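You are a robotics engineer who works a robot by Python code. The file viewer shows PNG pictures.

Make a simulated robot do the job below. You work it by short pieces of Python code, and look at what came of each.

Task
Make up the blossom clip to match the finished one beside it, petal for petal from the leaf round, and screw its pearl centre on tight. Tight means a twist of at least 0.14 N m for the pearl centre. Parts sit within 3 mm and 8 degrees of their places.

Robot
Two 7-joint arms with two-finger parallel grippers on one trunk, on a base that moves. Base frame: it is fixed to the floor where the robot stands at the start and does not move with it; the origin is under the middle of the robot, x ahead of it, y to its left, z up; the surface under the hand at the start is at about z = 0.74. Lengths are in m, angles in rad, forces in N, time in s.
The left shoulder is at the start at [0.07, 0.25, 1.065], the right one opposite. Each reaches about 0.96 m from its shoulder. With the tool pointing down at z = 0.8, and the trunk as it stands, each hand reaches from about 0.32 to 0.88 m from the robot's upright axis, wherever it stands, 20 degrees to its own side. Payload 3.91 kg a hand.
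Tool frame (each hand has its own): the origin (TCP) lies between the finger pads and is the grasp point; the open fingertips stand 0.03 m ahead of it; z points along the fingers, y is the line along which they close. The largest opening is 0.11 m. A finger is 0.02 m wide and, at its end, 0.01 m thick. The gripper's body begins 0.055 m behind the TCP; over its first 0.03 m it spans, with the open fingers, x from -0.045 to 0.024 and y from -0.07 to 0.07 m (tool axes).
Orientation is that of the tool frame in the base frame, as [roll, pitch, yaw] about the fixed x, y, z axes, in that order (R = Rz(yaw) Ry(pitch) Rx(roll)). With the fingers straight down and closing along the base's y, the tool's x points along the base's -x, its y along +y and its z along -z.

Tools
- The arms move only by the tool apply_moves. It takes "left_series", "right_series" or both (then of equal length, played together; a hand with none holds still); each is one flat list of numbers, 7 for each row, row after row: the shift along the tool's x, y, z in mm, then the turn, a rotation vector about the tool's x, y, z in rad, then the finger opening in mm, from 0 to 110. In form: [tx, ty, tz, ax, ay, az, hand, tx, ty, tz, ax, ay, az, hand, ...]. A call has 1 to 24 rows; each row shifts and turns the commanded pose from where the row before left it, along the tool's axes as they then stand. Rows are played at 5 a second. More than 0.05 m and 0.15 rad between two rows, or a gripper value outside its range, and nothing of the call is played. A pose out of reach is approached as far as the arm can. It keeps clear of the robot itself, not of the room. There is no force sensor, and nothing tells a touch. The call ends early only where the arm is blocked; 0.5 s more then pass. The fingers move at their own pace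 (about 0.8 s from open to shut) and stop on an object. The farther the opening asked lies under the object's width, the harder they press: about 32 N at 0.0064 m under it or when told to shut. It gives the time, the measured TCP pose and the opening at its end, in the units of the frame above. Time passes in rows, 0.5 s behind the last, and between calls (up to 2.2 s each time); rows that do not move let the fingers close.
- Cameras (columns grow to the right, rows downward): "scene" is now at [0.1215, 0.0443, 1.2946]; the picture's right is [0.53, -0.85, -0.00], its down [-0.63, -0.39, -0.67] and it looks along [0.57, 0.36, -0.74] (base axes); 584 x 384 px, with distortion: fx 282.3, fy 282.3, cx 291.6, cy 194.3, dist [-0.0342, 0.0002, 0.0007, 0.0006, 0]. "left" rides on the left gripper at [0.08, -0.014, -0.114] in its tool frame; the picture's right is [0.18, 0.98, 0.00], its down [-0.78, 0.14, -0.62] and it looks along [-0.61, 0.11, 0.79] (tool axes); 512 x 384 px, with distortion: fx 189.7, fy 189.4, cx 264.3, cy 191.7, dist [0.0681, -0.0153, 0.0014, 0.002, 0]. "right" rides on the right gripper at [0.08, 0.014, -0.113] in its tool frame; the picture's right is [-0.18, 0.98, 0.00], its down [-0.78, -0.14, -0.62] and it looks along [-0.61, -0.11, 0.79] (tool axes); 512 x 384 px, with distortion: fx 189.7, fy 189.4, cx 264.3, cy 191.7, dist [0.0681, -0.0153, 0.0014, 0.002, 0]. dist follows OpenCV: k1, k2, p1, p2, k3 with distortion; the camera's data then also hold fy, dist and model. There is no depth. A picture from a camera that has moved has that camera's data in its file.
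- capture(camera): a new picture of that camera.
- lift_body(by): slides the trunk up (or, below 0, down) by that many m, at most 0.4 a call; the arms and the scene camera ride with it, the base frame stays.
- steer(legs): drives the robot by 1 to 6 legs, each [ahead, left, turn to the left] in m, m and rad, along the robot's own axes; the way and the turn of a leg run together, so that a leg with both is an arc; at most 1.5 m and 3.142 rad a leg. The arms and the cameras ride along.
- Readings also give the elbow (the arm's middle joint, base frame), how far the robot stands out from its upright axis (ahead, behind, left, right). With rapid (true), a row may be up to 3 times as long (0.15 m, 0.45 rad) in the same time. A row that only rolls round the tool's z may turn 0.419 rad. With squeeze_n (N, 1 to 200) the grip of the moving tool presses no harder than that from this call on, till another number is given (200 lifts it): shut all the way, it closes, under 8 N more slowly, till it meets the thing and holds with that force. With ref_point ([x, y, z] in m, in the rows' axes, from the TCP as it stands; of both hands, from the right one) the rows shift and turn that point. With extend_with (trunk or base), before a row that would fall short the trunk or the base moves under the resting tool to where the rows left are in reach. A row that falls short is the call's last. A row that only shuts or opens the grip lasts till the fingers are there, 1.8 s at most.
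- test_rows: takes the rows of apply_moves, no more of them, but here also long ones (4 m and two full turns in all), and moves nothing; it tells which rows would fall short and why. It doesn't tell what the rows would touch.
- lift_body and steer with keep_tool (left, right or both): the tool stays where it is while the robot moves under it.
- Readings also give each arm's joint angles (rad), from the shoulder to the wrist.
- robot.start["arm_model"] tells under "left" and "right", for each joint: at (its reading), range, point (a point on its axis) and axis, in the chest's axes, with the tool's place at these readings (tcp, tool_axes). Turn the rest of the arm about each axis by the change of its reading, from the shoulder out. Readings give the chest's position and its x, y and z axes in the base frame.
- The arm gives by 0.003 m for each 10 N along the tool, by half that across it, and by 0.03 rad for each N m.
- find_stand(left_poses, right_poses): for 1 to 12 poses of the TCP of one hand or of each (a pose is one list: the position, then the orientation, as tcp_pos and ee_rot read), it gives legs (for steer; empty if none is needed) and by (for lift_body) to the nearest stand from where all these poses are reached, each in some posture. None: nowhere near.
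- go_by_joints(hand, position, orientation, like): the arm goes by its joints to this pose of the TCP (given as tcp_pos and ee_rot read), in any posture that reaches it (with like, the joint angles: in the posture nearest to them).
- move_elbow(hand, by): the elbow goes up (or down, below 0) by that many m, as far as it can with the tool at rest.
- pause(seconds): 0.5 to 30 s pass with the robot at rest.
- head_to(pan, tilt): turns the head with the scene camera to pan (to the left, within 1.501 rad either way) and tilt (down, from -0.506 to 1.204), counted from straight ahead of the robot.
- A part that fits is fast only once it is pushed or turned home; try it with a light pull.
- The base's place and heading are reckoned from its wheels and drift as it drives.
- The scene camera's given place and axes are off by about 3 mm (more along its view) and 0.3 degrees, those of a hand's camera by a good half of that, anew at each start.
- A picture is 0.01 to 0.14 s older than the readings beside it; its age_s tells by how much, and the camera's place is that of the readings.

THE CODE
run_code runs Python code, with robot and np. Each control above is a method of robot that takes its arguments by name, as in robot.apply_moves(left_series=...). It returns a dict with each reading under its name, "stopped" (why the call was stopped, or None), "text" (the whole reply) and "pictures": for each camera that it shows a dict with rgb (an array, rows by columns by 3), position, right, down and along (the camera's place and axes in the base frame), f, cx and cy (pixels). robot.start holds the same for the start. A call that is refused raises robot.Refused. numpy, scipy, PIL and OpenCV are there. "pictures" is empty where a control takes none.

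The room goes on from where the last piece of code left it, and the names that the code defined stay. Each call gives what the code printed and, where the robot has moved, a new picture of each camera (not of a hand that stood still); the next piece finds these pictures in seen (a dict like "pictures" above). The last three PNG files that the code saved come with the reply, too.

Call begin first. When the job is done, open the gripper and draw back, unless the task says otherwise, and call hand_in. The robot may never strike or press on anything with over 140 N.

Request:
begin()

```text
The code runs in /workdir/runs/start0.
t: 0.0
left_tcp_pos: [0.4503, 0.5007, 0.9968]
left_ee_rot: [-3.139, -0.001, 3.142]
left_width: 0.11
left_joint angles: [0.93, 1.396, -0.506, 1.941, 1.627, -2.007, 0.499]
left_elbow: [0.1437, 0.6404, 1.0308]
right_tcp_pos: [0.4997, 0.003, 1.0542]
right_ee_rot: [-3.139, -0.001, -3.141]
right_width: 0.1101
right_joint angles: [1.635, 0.264, -1.162, 1.74, -1.431, 1.976, -1.623]
right_elbow: [0.4609, -0.3377, 1.097]
trunk travel left (down, up): [-0.5, 0.44]
robot x, y, heading: [0.0004, -0.0004, -0.001]
stands out: [0.547, 0.29, 0.72, 0.406]
chest position: [0.0038, 0.0022, 1.0651]
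chest axes: [[1.0, 0.0, -0.0034], [0.0, 1.0, -0.0017], [0.0034, 0.0017, 1.0]]
head pan, tilt: [0.56, 0.831]
at 0 s; pictures: scene, right, left
```

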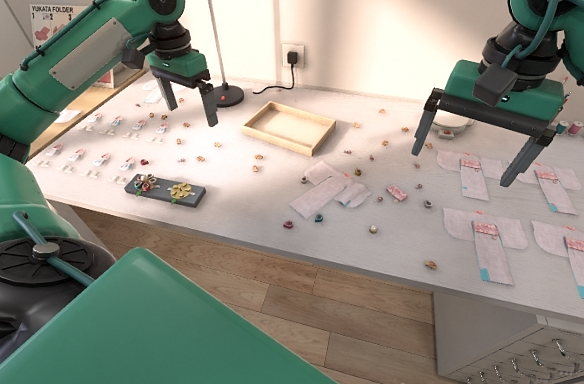

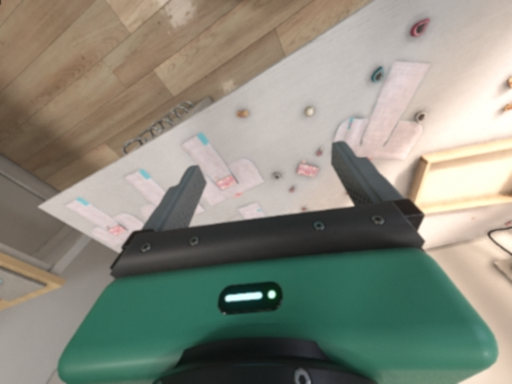

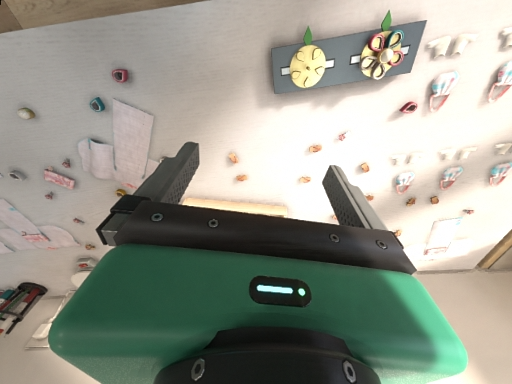

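```python
from PIL import Image
import cv2, os
print(robot.start.keys())
for k,p in robot.start['pictures'].items():
    print(k,{a:(b if a!='rgb' else b.shape) for a,b in p.items()})
print(robot.start['arm_model'])
def save(img,name,s=2,box=None):
    if box is not None: img=img[box[1]:box[3],box[0]:box[2]]
    Image.fromarray(cv2.resize(np.ascontiguousarray(img),None,fx=s,fy=s,interpolation=cv2.INTER_CUBIC)).save(name)
P=robot.start['pictures']
save(P['scene']['rgb'],'a.png',3)
save(P['left']['rgb'],'b.png',3)
save(P['left']['rgb'],'c.png',7,(260,0,450,130))
```

```text
dict_keys(['stopped', 'text', 't', 'left_tcp_pos', 'left_ee_rot', 'left_width', 'left_joint angles', 'left_elbow', 'right_tcp_pos', 'right_ee_rot', 'right_width', 'right_joint angles', 'right_elbow', 'trunk travel left (down, up)', 'robot x, y, heading', 'stands out', 'chest position', 'chest axes', 'head pan, tilt', 'pictures', 'arm_model'])
scene {'position': array([0.1215, 0.0443, 1.2946]), 'right': array([ 5.309e-01, -8.475e-01, -3.000e-04]), 'down': array([-0.6278, -0.393 , -0.6719]), 'along': array([ 0.5693,  0.3569, -0.7407]), 'f': 282.3, 'cx': 291.6, 'cy': 194.3, 'fy': 282.3, 'dist': array([-0.0342,  0.0002,  0.0007,  0.0006,  0.    ]), 'model': 'radial', 'age_s': 0.041, 'rgb': (384, 584, 3)}
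right {'position': array([0.4215, 0.0171, 1.1673]), 'right': array([ 0.1782,  0.984 , -0.0026]), 'down': array([ 0.7764, -0.139 ,  0.6148]), 'along': array([ 0.6046, -0.1116, -0.7887]), 'f': 189.7, 'cx': 264.3, 'cy': 191.7, 'fy': 189.4, 'dist': array([ 0.0681, -0.0153,  0.0014,  0.002 ,  0.    ]), 'model': 'radial', 'age_s': 0.025, 'rgb': (384, 512, 3)}
left {'position': array([0.3719, 0.4877, 1.1107]), 'right': array([-0.1772,  0.9842, -0.0017]), 'down': array([0.7758, 0.1408, 0.6151]), 'along': array([ 0.6055,  0.1077, -0.7884]), 'f': 189.7, 'cx': 264.3, 'cy': 191.7, 'fy': 189.4, 'dist': array([ 0.0681, -0.0153,  0.0014,  0.002 ,  0.    ]), 'model': 'radial', 'age_s': 0.049, 'rgb': (384, 512, 3)}
{'left': {'at': [0.92991, 1.39591, -0.50632, 1.94063, 1.62752, -2.00783, 0.50004], 'range': [[-1.15192, 2.96706], [-0.40143, 2.56563], [-2.56563, 2.56563], [0.03491, 2.51327], [-2.86234, 2.86234], [-2.00713, 2.00713], [-3.00197, 3.00197]], 'point': [[0.0664, 0.1725, 0.0009], [0.0664, 0.2481, 0.001], [0.0831, 0.3663, -0.0112], [0.1404, 0.6404, -0.0314], [0.2434, 0.6066, 0.0203], [0.4428, 0.4971, 0.1277], [0.4431, 0.4972, 0.0727]], 'axis': [[0.0, -1.0, -0.0017], [0.5952, -0.0014, 0.8036], [-0.1398, -0.9849, 0.1018], [0.4033, -0.1506, -0.9026], [-0.7927, 0.4354, -0.4268], [-0.4793, -0.8776, -0.0051], [-0.0058, -0.0026, 1.0]], 'slides': [False, False, False, False, False, False, False], 'tcp': [0.4439, 0.4976, -0.0623], 'tool_axes': [[-1.0, -0.0001, -0.0058], [-0.0001, 1.0, 0.0026], [0.0058, 0.0026, -1.0]]}, 'right': {'at': [1.63555, 0.2632, -1.16291, 1.74027, -1.4303, 1.97589, -1.62298], 'range': [[-1.15192, 2.96706], [-0.40143, 2.56563], [-2.56563, 2.56563], [0.03491, 2.51327], [-2.86234, 2.86234], [-2.00713, 2.00713], [-3.00197, 3.00197]], 'point': [[0.0664, -0.1763, 0.0003], [0.0664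, -0.2519, 0.0001], [0.182, -0.2831, 0.008], [0.4559, -0.3383, 0.0345], [0.481, -0.2318, 0.0841], [0.4925, -0.0012, 0.1839], [0.4928, -0.001, 0.1289]], 'axis': [[0.0, -1.0, -0.0017], [0.0681, 0.0017, -0.9977], [0.9633, -0.2603, 0.0653], [-0.1654, -0.3846, 0.9081], [0.0457, 0.9168, 0.3966], [-0.9986, 0.0522, -0.0056], [0.0058, 0.0025, -1.0]], 'slides': [False, False, False, False, False, False, False], 'tcp': [0.4936, -0.0007, -0.0061], 'tool_axes': [[-1.0, 0.0, -0.0058], [0.0, 1.0, 0.0025], [0.0058, 0.0025, -1.0]]}}
at 0 s; pictures: a.png, b.png, c.png
```

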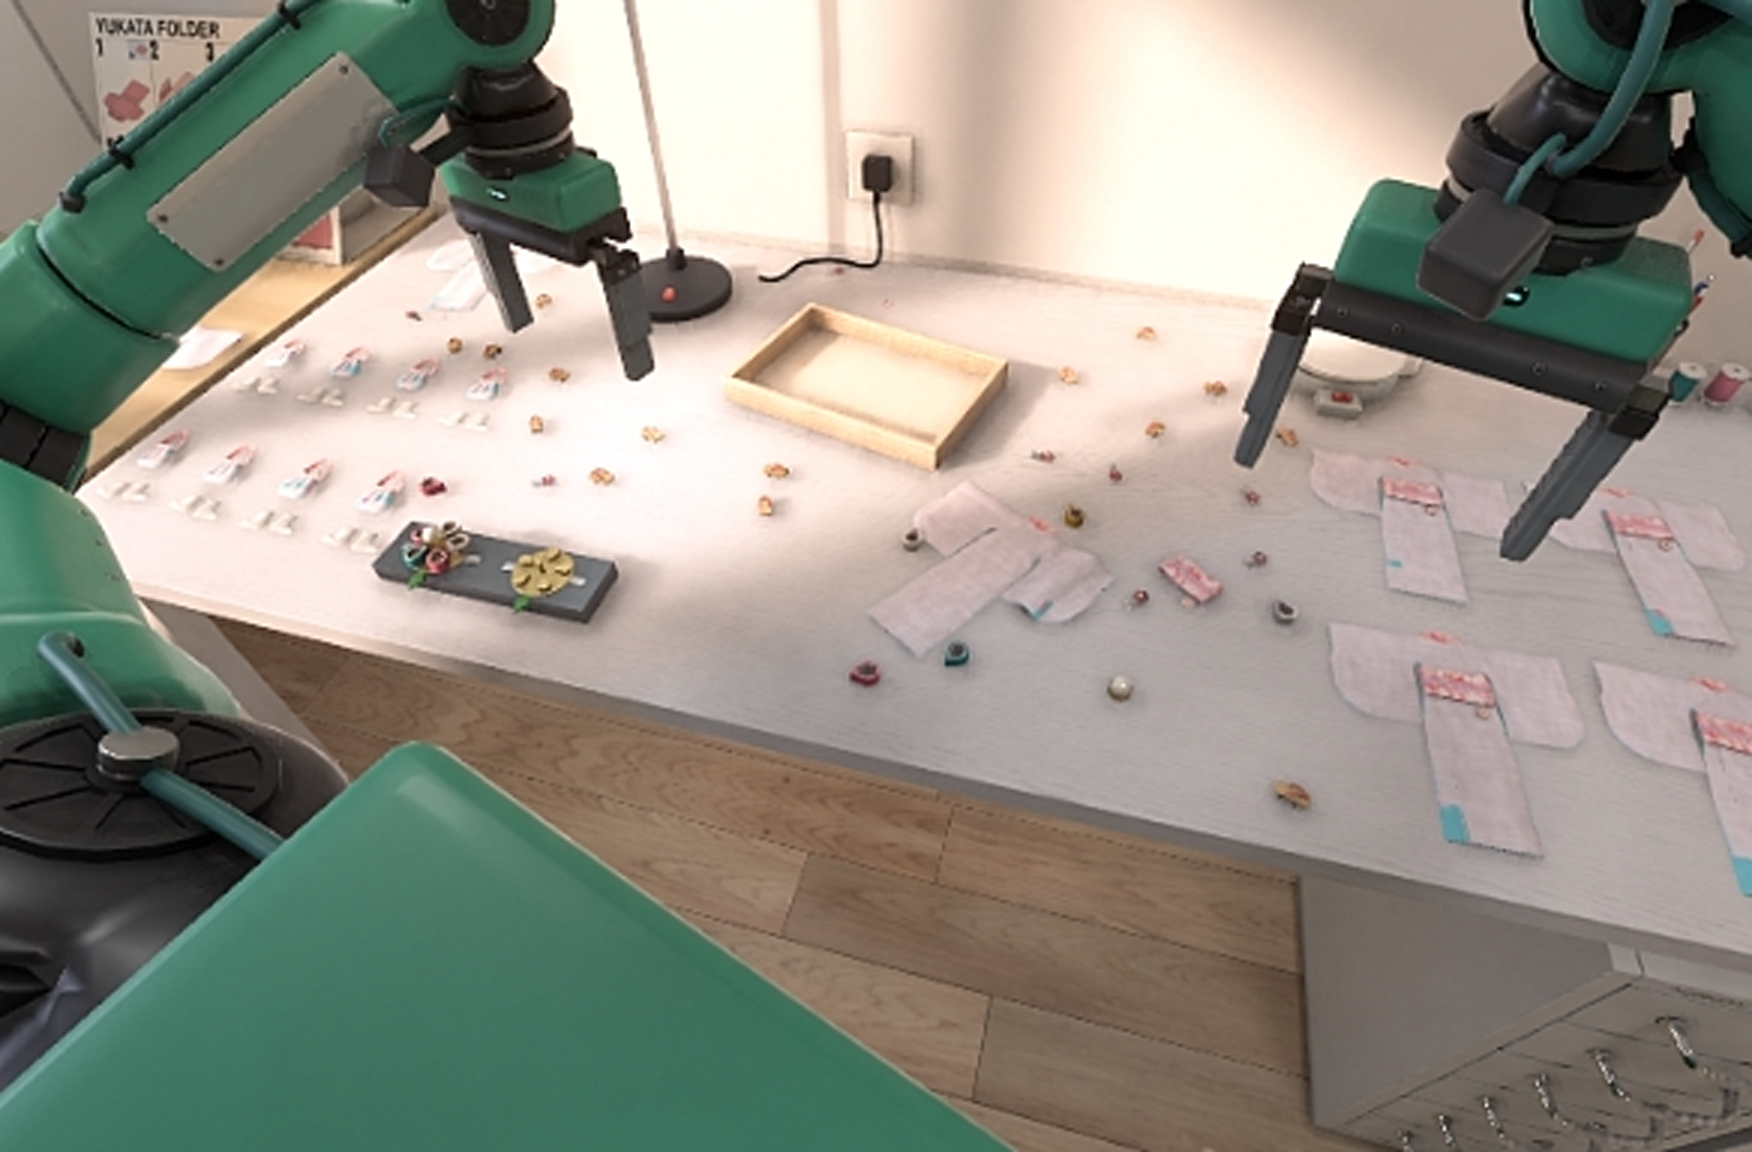

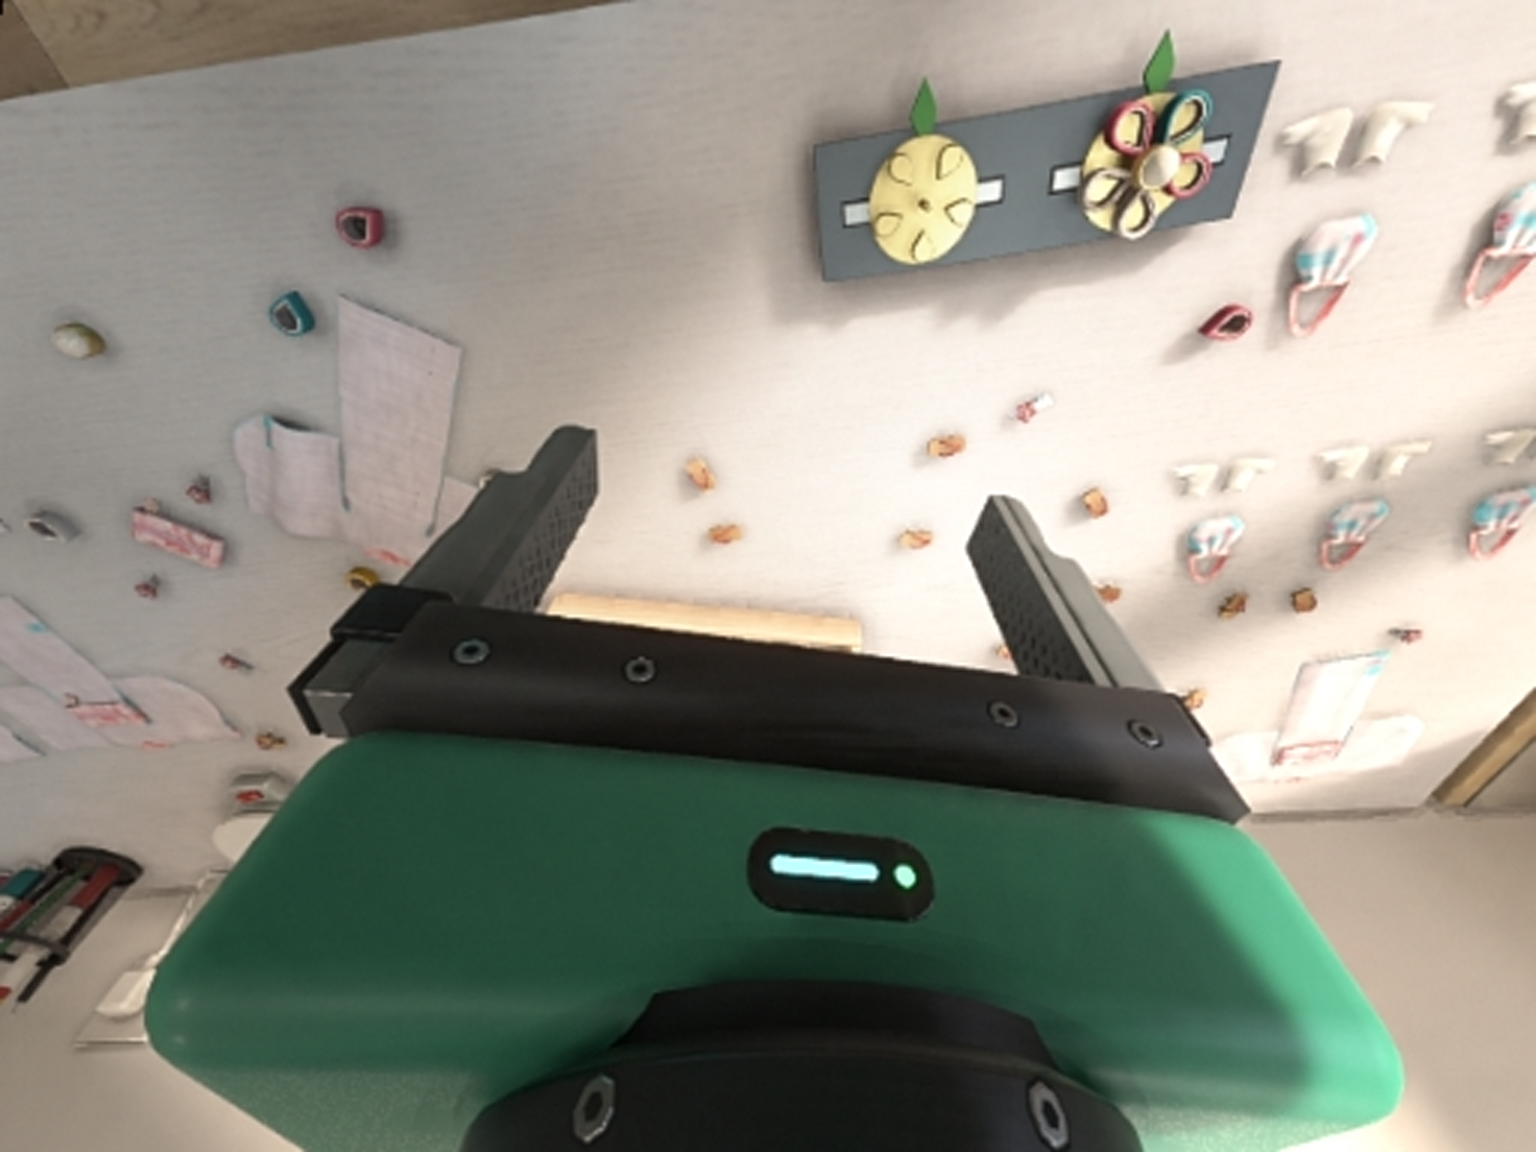

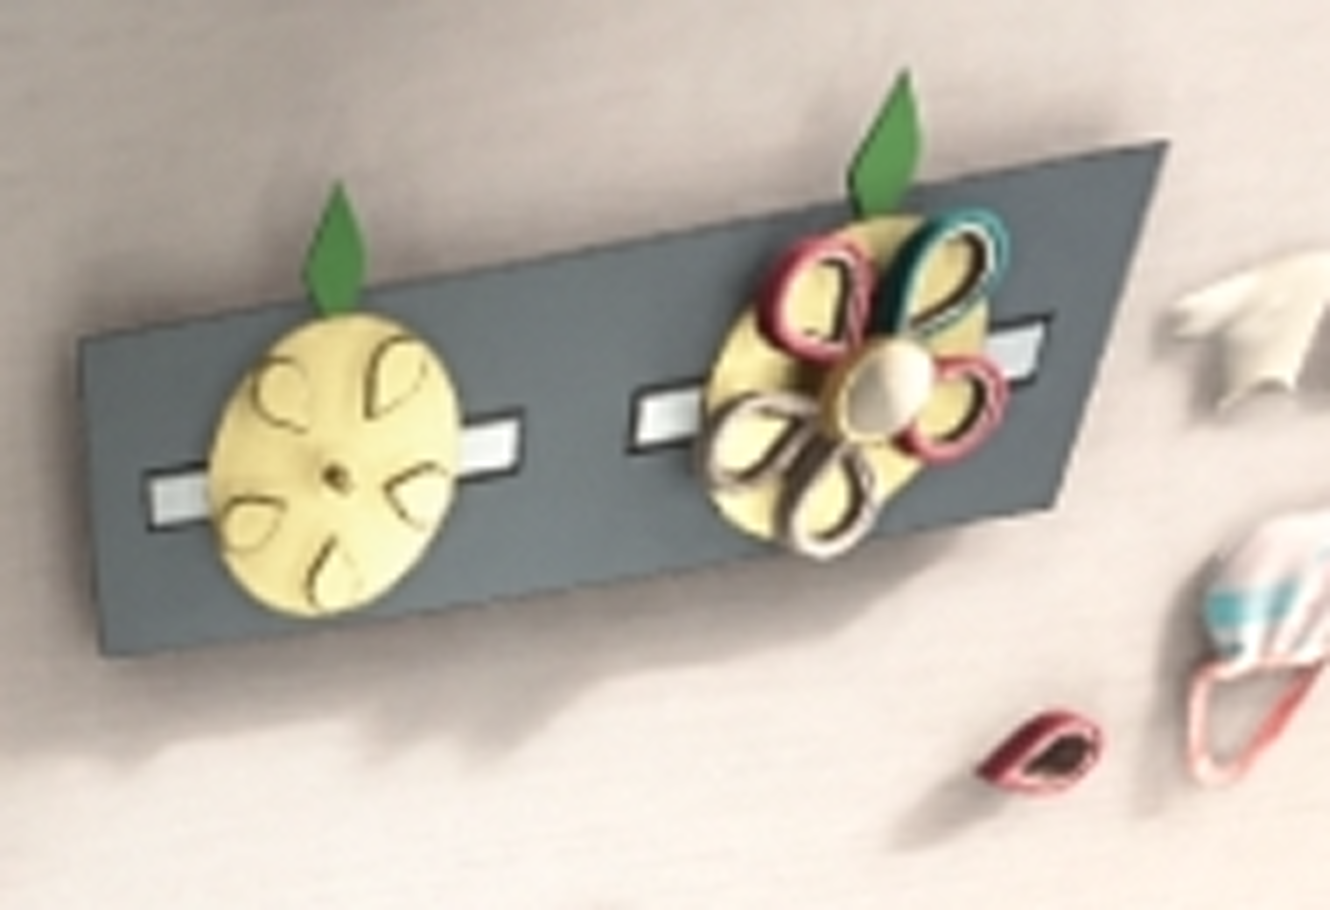

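```python
from scipy.spatial.transform import Rotation as Rot
def Kd(p): return np.array([[p['f'],0,p['cx']],[0,p.get('fy',p['f']),p['cy']],[0,0,1.]]), np.array(p['dist'],float)
def Rc(p):
    M=np.array([p['right'],p['down'],p['along']],float).T
    U,_,Vt=np.linalg.svd(M); return U@Vt
def ray(p,uv):
    K,d=Kd(p)
    n=cv2.undistortPointsIter(np.array(uv,float).reshape(-1,1,2),K,d,None,None,(3,100,1e-10)).reshape(-1,2)
    r=np.c_[n,np.ones(len(n))]@Rc(p).T
    return r/np.linalg.norm(r,axis=1,keepdims=True)
def hit(p,uv,z):
    r=ray(p,uv); o=np.array(p['position'])
    t=(z-o[2])/r[:,2]
    return o+r*t[:,None]
def proj(p,X):
    X=np.array(X,float).reshape(-1,3)
    c=(X-np.array(p['position']))@Rc(p)
    K,d=Kd(p)
    x=c[:,0]/c[:,2]; y=c[:,1]/c[:,2]; r2=x*x+y*y
    k=1+d[0]*r2+d[1]*r2*r2+d[4]*r2**3
    xd=x*k+2*d[2]*x*y+d[3]*(r2+2*x*x); yd=y*k+d[2]*(r2+2*y*y)+2*d[3]*x*y
    uv=np.c_[K[0,0]*xd+K[0,2],K[1,1]*yd+K[1,2]]
    uv[(c[:,2]<=0)|(r2>4.5)]=-1000
    return uv
def ortho(p,cx,cy,z,hx,hy,res,grid=None):
    # top view: up = +x, left = +y
    xs=cx+hx-(np.arange(int(round(2*hx/res)))+.5)*res; ys=cy+hy-(np.arange(int(round(2*hy/res)))+.5)*res
    X,Y=np.meshgrid(xs,ys,indexing='ij')
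    uv=proj(p,np.c_[X.ravel(),Y.ravel(),np.full(X.size,z)]).astype(np.float32)
    im=cv2.remap(np.ascontiguousarray(p['rgb']),uv[:,0].reshape(X.shape),uv[:,1].reshape(X.shape),cv2.INTER_CUBIC)
    if grid:
        ov=im.copy()
        for x in np.arange(np.ceil((cx-hx)/grid),(cx+hx)/grid)*grid:
            r=int(round((cx+hx-x)/res-.5)); cv2.line(ov,(0,r),(im.shape[1],r),(0,0,255),1); cv2.putText(im,'%.3f'%x,(2,r-2),0,.4,(0,0,255),1);cv2.putText(ov,'%.3f'%x,(2,r-2),0,.4,(0,0,255),1)
        for y in np.arange(np.ceil((cy-hy)/grid),(cy+hy)/grid)*grid:
            c=int(round((cy+hy-y)/res-.5)); cv2.line(ov,(c,0),(c,im.shape[0]),(0,0,255),1); cv2.putText(im,'%.3f'%y,(c+2,12),0,.4,(0,0,255),1);cv2.putText(ov,'%.3f'%y,(c+2,12),0,.4,(0,0,255),1)
        im=cv2.addWeighted(im,.7,ov,.3,0)
    return im
def sv(im,n): Image.fromarray(im).save(n)
sv(ortho(P['scene'],0.55,0.3,0.74,0.3,0.5,0.0007,0.05),'a.png')
sv(ortho(P['left'],0.55,0.3,0.74,0.3,0.5,0.0007,0.05),'b.png')
sv(ortho(P['right'],0.55,0.3,0.74,0.3,0.5,0.0007,0.05),'c.png')
```

```text
at 0 s; pictures: a.png, b.png, c.png
```

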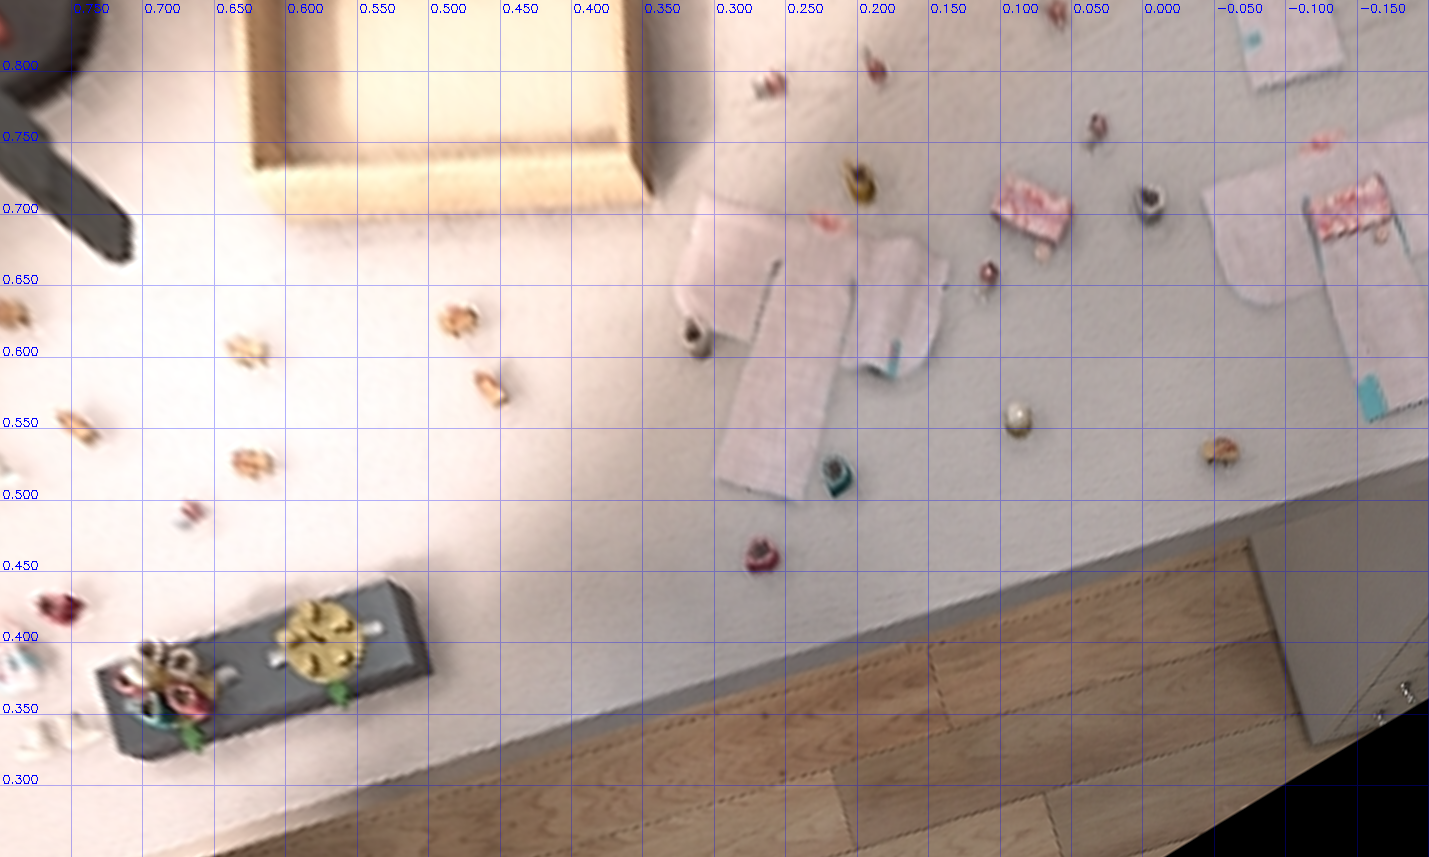

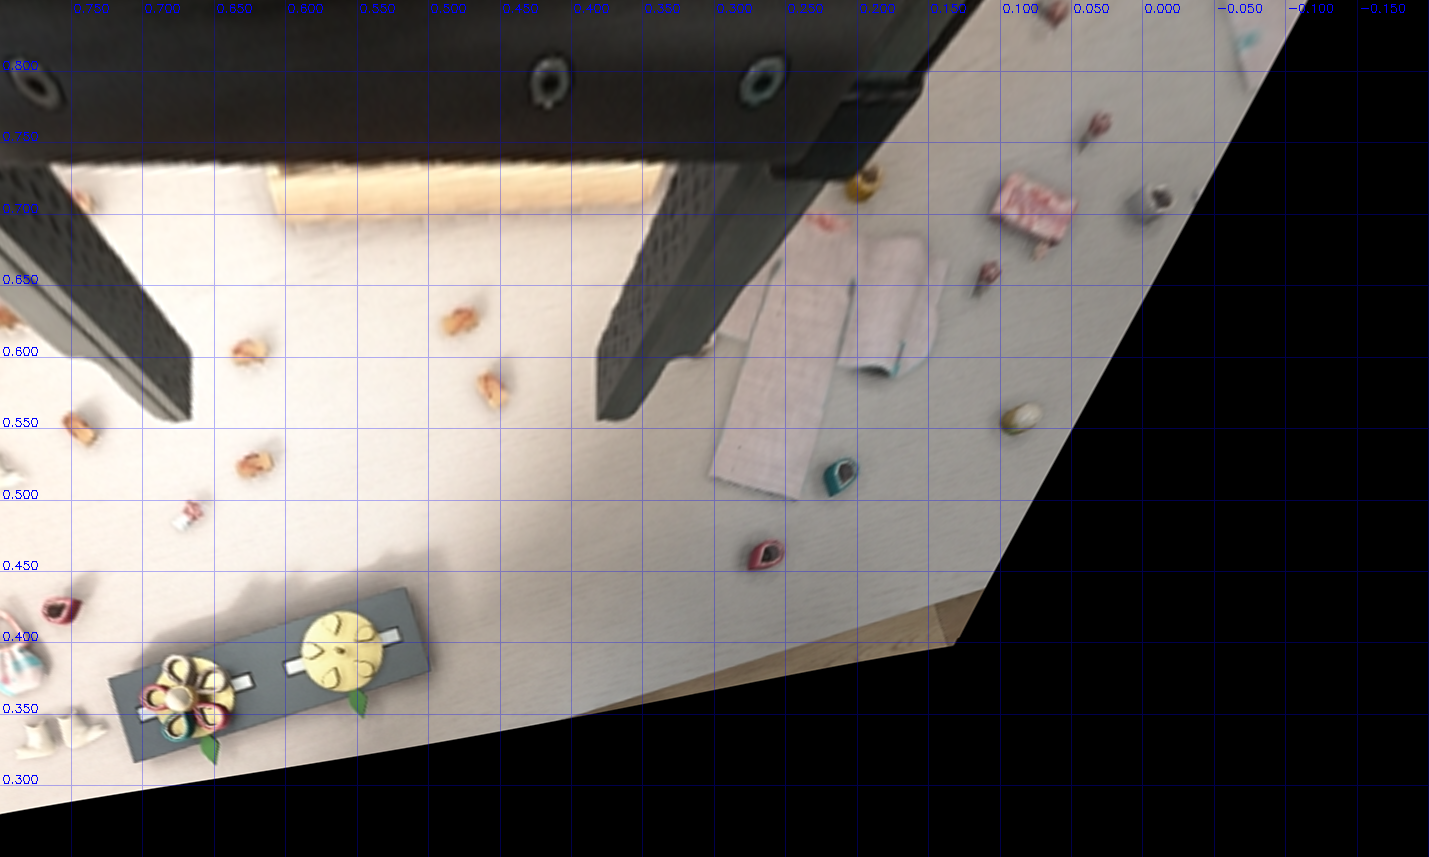

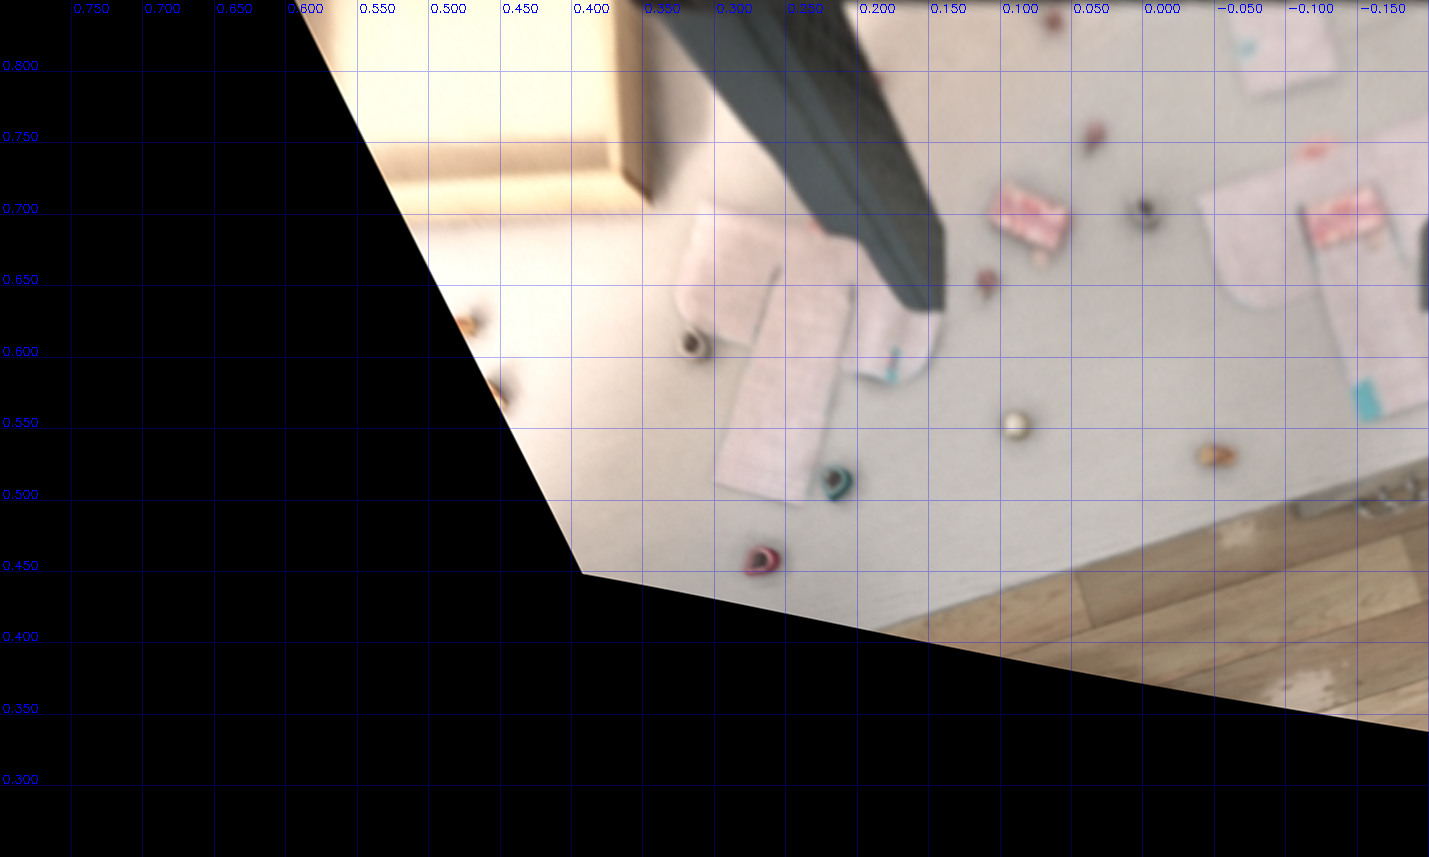

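```python
S=dict(robot.start)
def upd(r):
    global S
    for k,v in r.items():
        if k not in('pictures',): S[k]=v
    if r.get('stopped'): print('STOPPED:',r['stopped'])
    return r
def pose(h='left'):
    return np.array(S[h+'_tcp_pos'],float), Rot.from_euler('xyz',S[h+'_ee_rot']).as_matrix()
D0=np.diag([-1.,1,-1])
def Rz(a): return Rot.from_euler('z',a).as_matrix()
def Rdown(yaw_deg,tilt_deg=0,side_deg=0):
    # tilt>0: fingers point away from the camera side (camera side gets lower)
    return Rz(np.radians(yaw_deg))@D0@Rot.from_euler('y',-np.radians(tilt_deg)).as_matrix()@Rot.from_euler('x',np.radians(side_deg)).as_matrix()
W={'left':110.,'right':110.}
def mkrows(p0,R0,p1,R1,w,step=0.03,astep=0.12,nmin=1):
    rv=Rot.from_matrix(R0.T@R1).as_rotvec()
    n=int(max(nmin,np.ceil(np.linalg.norm(p1-p0)/step),np.ceil(np.linalg.norm(rv)/astep)))
    rows=[];R=R0.copy();dR=Rot.from_rotvec(rv/n).as_matrix()
    for i in range(n):
        rows.append(list(R.T@(p1-p0)/n*1000)+list(rv/n)+[w]); R=R@dR
    return rows
def play(rows,h='left',**kw):
    r=None
    for i in range(0,len(rows),24):
        r=upd(robot.apply_moves(**{h+'_series':[float(x) for row in rows[i:i+24] for x in row]},**kw))
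        if r.get('stopped'): break
    return r
def goto(p1,R1=None,w=None,h='left',step=0.03,astep=0.12,nmin=1,**kw):
    p0,R0=pose(h)
    if R1 is None: R1=R0
    if w is not None: W[h]=float(w)
    return play(mkrows(p0,R0,np.array(p1,float),R1,W[h],step,astep,nmin),h,**kw)
def test(p1,R1,h='left'):
    p0,R0=pose(h)
    rows=mkrows(p0,R0,np.array(p1,float),R1,W[h],0.1,0.3)
    return robot.test_rows(**{h+'_series':[float(x) for row in rows for x in row]})['text']
def st(h='left'):
    p,R=pose(h); M=R@D0
    e=Rot.from_matrix(M).as_euler('ZYX',degrees=True)
    print(h,'t',S['t'],'p',p.round(4),'yaw/pitch/roll',e.round(2),'w',S[h+'_width'],'q',S[h+'_joint angles'])
def cap(h='left'):
    r=robot.capture(camera=h); p=r['pictures'][h]; upd(r)
    p=dict(p); 
    if h!='scene': p['tcp'],p['R']=pose(h); p['w']=S[h+'_width']
    return p
print(Rdown(0,30))
print(test([0.43,0.61,0.84],Rdown(15)))
r=goto([0.43,0.61,0.84],Rdown(15)); print(r['text']); st()
V={}
V['b1']=cap()
print({a:b for a,b in V['b1'].items() if a!='rgb'})
save(V['b1']['rgb'],'a.png',3)
sv(ortho(V['b1'],0.38,0.61,0.76,0.07,0.11,0.00016,0.02),'b.png')
```

```text
[[-0.8660254  0.         0.5      ]
 [ 0.         1.         0.       ]
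 [-0.5        0.        -0.8660254]]
every row is in reach
t: 2.6
left_tcp_pos: [0.4291, 0.6112, 0.8415]
left_ee_rot: [3.14, 0.002, -2.882]
left_width: 0.11
left_joint angles: [0.597, 1.691, -0.768, 1.819, 1.623, -1.377, 0.426]
left_elbow: [0.0634, 0.6506, 1.0991]
right_tcp_pos: [0.5004, 0.0031, 1.0549]
right_ee_rot: [-3.139, -0.001, -3.141]
right_width: 0.1101
right_joint angles: [1.635, 0.264, -1.162, 1.74, -1.429, 1.977, -1.623]
right_elbow: [0.4609, -0.3377, 1.097]
left joints allow a turn about the tool's z of: [3.316, -2.443]
trunk travel left (down, up): [-0.5, 0.44]
robot x, y, heading: [0.0004, -0.0004, -0.001]
stands out: [0.546, 0.29, 0.714, 0.406]
chest position: [0.0035, 0.0023, 1.0651]
chest axes: [[1.0, 0.0, -0.0031], [0.0, 1.0, -0.0019], [0.0031, 0.0019, 1.0]]
head pan, tilt: [0.56, 0.831]
left t 2.6 p [0.4291 0.6112 0.8415] yaw/pitch/roll [14.87 -0.11  0.09] w 0.11 q [0.597, 1.691, -0.768, 1.819, 1.623, -1.377, 0.426]
{'position': array([0.355 , 0.5765, 0.9553]), 'right': array([-4.236e-01,  9.058e-01, -7.000e-04]), 'down': array([0.7119, 0.3334, 0.6181]), 'along': array([ 0.5601,  0.2614, -0.7861]), 'f': 189.7, 'cx': 264.3, 'cy': 191.7, 'fy': 189.4, 'dist': array([ 0.0681, -0.0153,  0.0014,  0.002 ,  0.    ]), 'model': 'radial', 'age_s': 0.043, 'tcp': array([0.4291, 0.6112, 0.8415]), 'R': array([[-0.96649269, -0.25668963,  0.00152417],
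       [-0.25668636,  0.96649258,  0.00205266],
       [-0.002     ,  0.00159265, -0.99999673]]), 'w': 0.11}
at 3 s; pictures: scene, left, a.png, b.png
```

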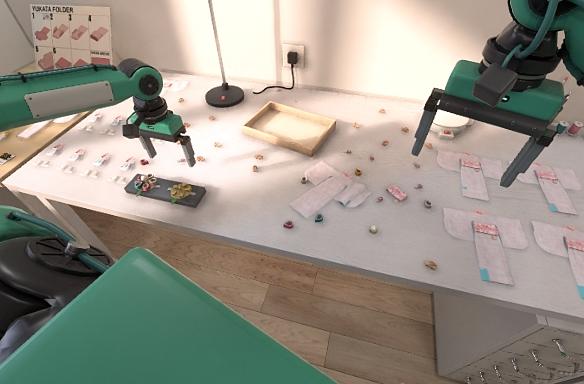

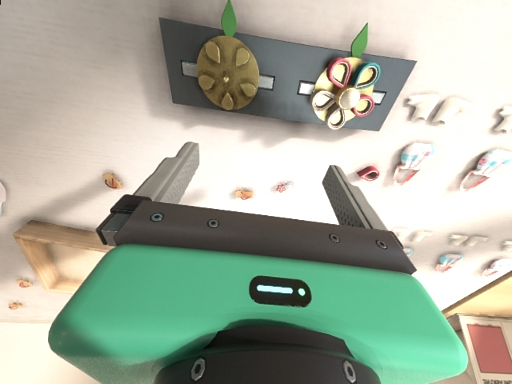

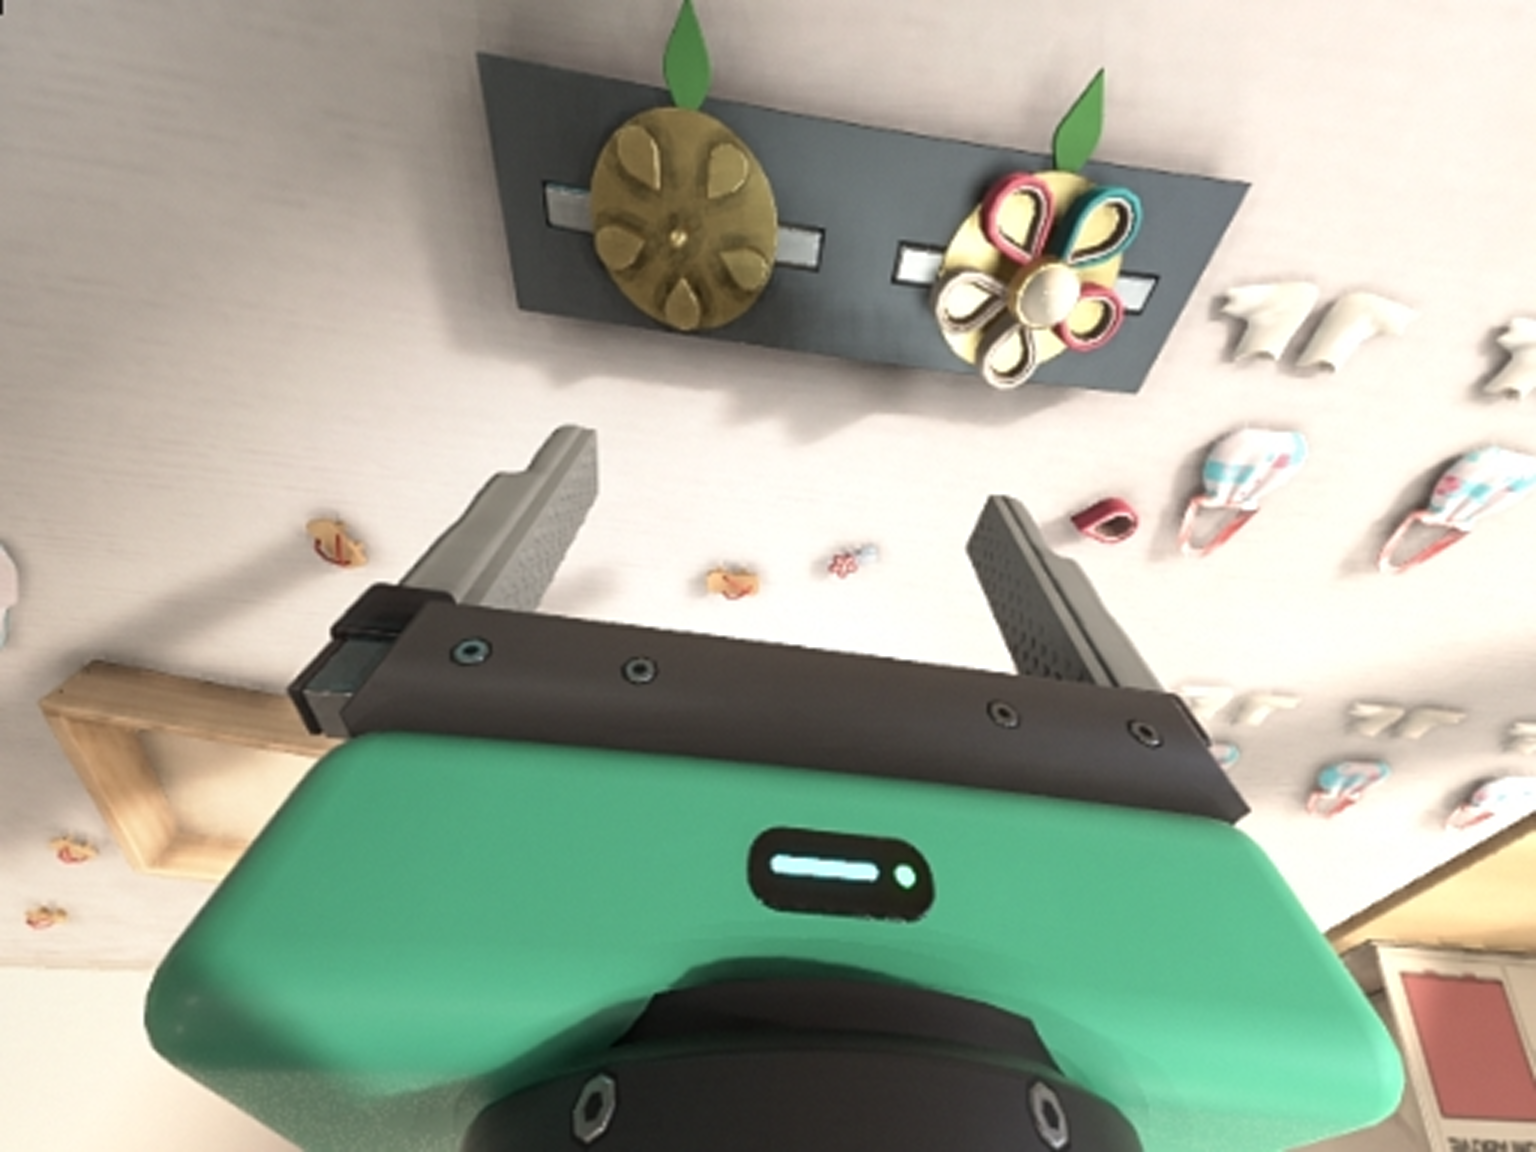

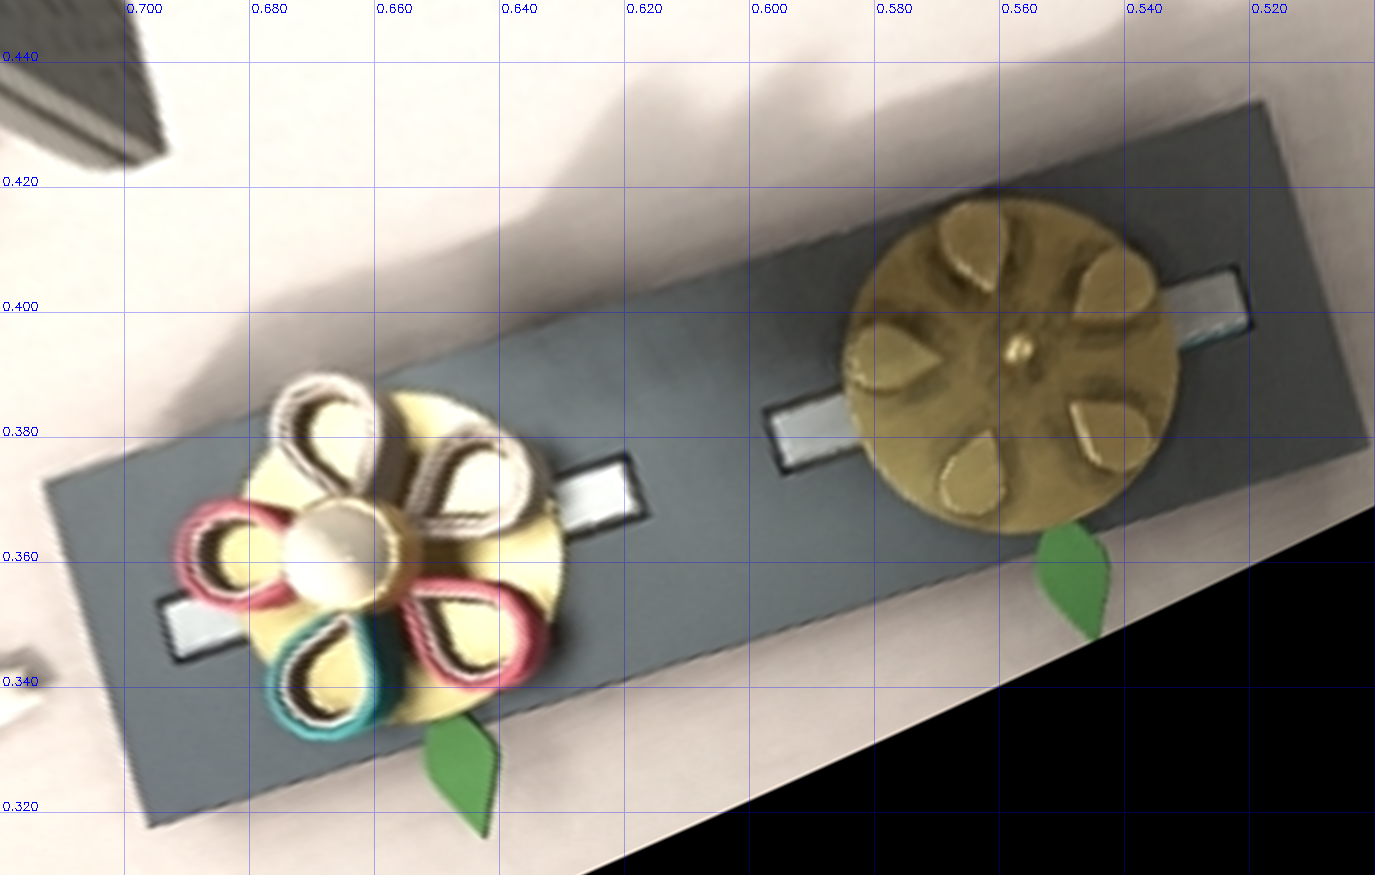

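```python
CAMT=np.array([0.08,-0.014,-0.114])
def zoomat(p,X,half=0.04,out=900):
    # virtual pinhole camera aimed at X from the same place
    o=np.array(p['position']); a=np.array(X)-o; d=np.linalg.norm(a); a/=d
    up=np.array([0,0,1.]) if abs(a[2])<0.97 else np.array([1.,0,0])
    r=np.cross(a,up); r/=np.linalg.norm(r); dn=np.cross(a,r)
    g=((np.arange(out)+.5)/out*2-1)*half
    U,Vv=np.meshgrid(g,g)
    pts=np.array(X)+U.reshape(-1,1)*r+Vv.reshape(-1,1)*dn
    uv=proj(p,pts).astype(np.float32)
    return cv2.remap(np.ascontiguousarray(p['rgb']),uv[:,0].reshape(U.shape),uv[:,1].reshape(U.shape),cv2.INTER_CUBIC)
goto([0.445,0.70,0.82],Rdown(15,15)); st(); V['m1']=cap()
goto([0.47,0.60,0.82],Rdown(15,15)); st(); V['b2']=cap()
sv(np.hstack([zoomat(V['m1'],[0.361,0.656,0.765],0.04,800),zoomat(V['b2'],[0.392,0.558,0.765],0.04,800)]),'a.png')
save(V['m1']['rgb'],'b.png',2)
```

```text
left t 4.0 p [0.4442 0.7001 0.8206] yaw/pitch/roll [ 15.1  -15.07  -0.03] w 0.11 q [0.579, 1.773, -0.913, 1.676, 1.651, -0.977, 0.232]
left t 5.3 p [0.4702 0.5983 0.8196] yaw/pitch/roll [ 15.1  -15.07   0.03] w 0.11 q [0.574, 1.679, -0.81, 1.881, 1.445, -1.093, 0.552]
at 5 s; pictures: scene, left, a.png, b.png
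```

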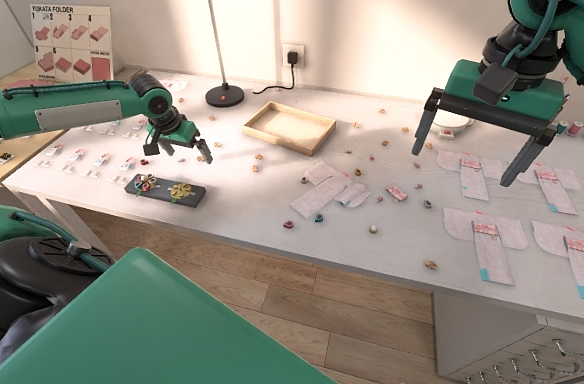

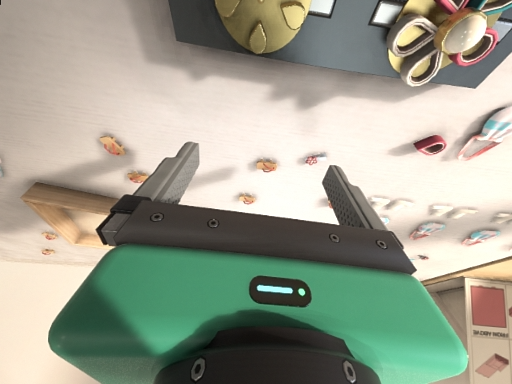

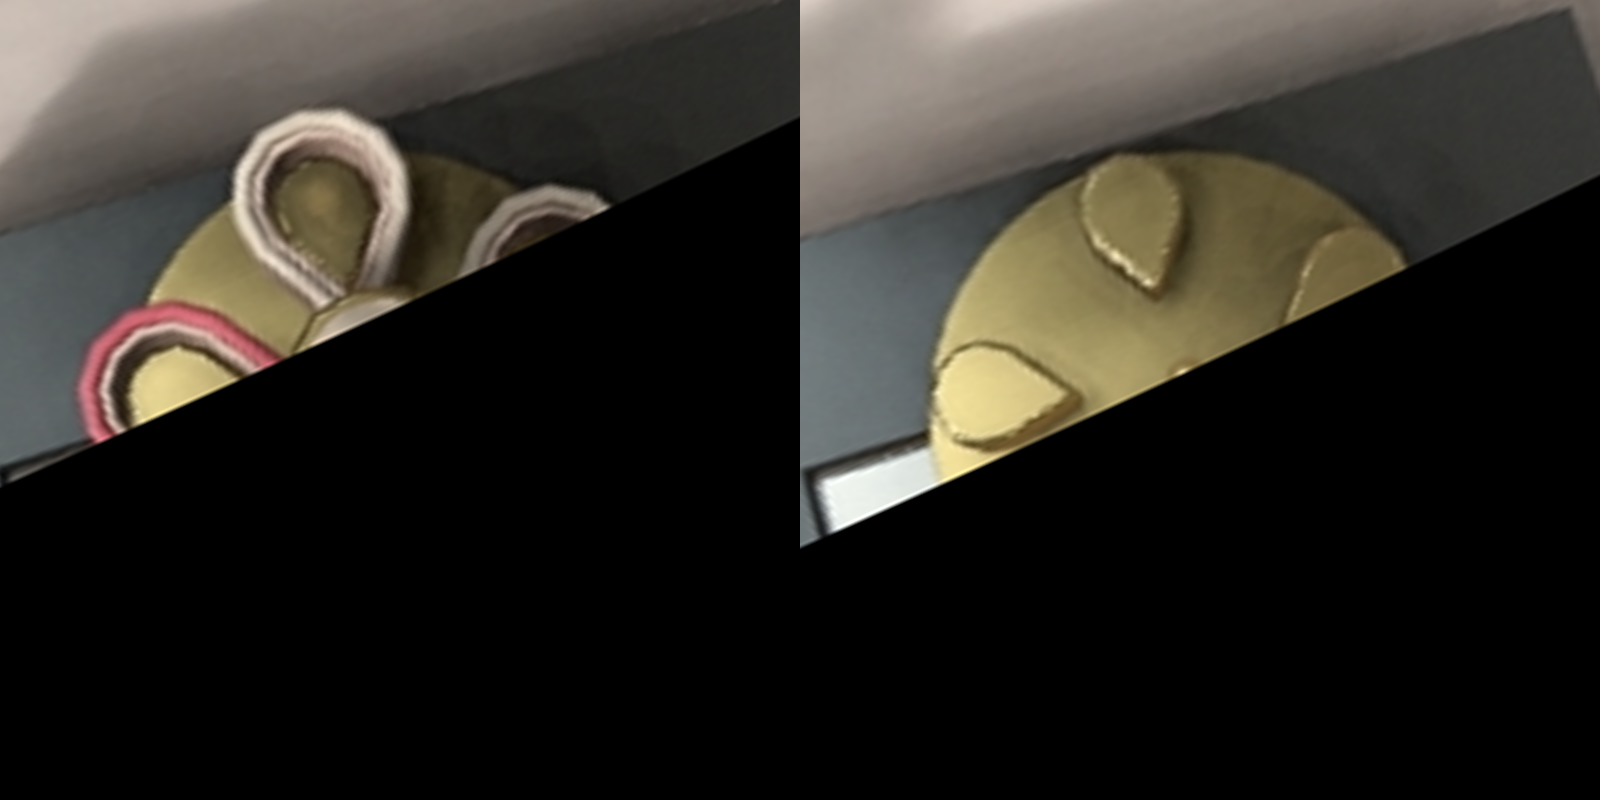

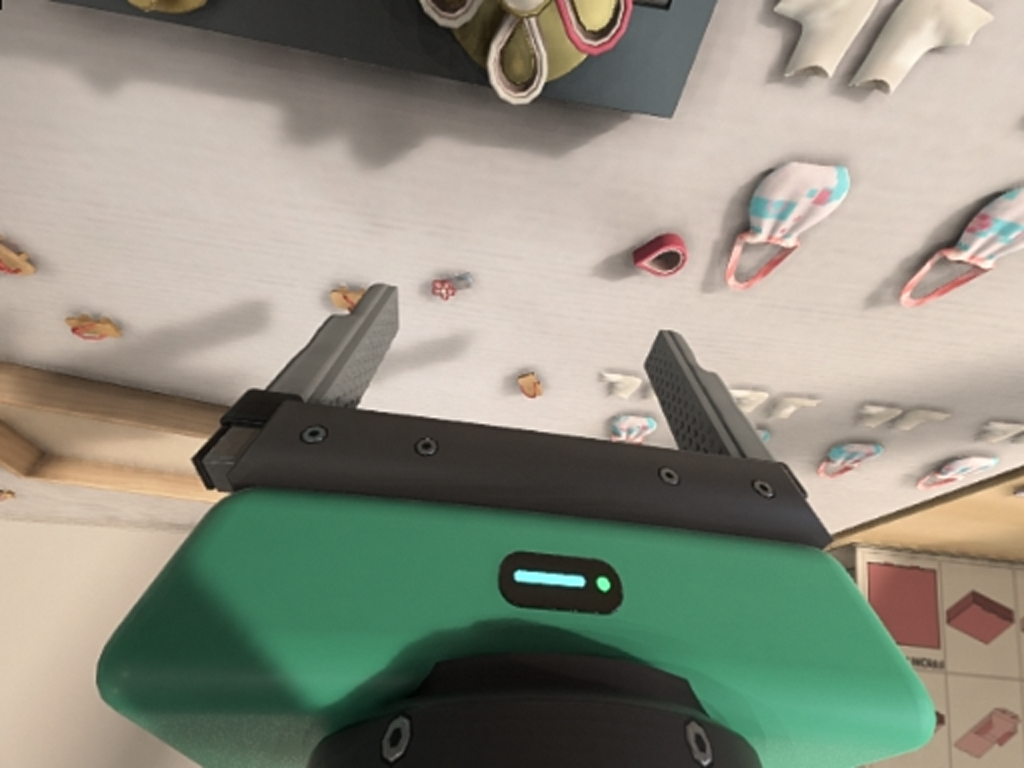

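```python
# camera in tool frame from data
def camtool(p):
    return p['R'].T@(np.array(p['position'])-p['tcp']), p['R'].T@Rc(p)
for k in V: 
    a,b=camtool(V[k]); print(k,a.round(4),Rot.from_matrix(b).as_rotvec().round(4))
CT,CR=camtool(V['b1'])
def fakecam(tcp,R):
    p={k:V['b1'][k] for k in('f','fy','cx','cy','dist')}
    p['position']=np.array(tcp)+R@CT; M=R@CR
    p['right'],p['down'],p['along']=M.T
    return p
def aimpos(X,R,ztcp,uv=(264,75)):
    p=fakecam([0,0,ztcp],R)
    h=hit(p,[uv],X[2])[0]
    return np.array([X[0]-h[0],X[1]-h[1],ztcp])
M0=[0.361,0.656,0.765]; B0=[0.392,0.558,0.765]
for nm,X,yaw,tilt in [('b3',B0,15,15),('m2',M0,15,15)]:
    R=Rdown(yaw,tilt); p=aimpos(X,R,0.83); print(p,test(p,R))
    goto(p,R); st(); V[nm]=cap()
sv(np.hstack([zoomat(V['m2'],M0,0.04,800),zoomat(V['b3'],B0,0.04,800)]),'a.png')
```

```text
b1 [ 0.0803 -0.0143 -0.114 ] [-0.5503 -0.4628  1.3373]
m1 [ 0.0797 -0.014  -0.1149] [-0.5475 -0.4623  1.3383]
b2 [ 0.0792 -0.0126 -0.1154] [-0.5494 -0.4618  1.3372]
[0.43268905 0.58071964 0.83      ] every row is in reach
left t 6.1 p [0.4332 0.5803 0.8285] yaw/pitch/roll [ 15.1  -15.07   0.03] w 0.11 q [0.565, 1.801, -0.86, 2.012, 1.471, -1.011, 0.611]
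[0.40168905 0.67871964 0.83      ] every row is in reach
left t 7.3 p [0.4018 0.6797 0.8318] yaw/pitch/roll [ 15.1  -15.07  -0.15] w 0.11 q [0.639, 1.894, -1.037, 1.822, 1.672, -0.895, 0.267]
at 7 s; pictures: scene, left, a.png
```

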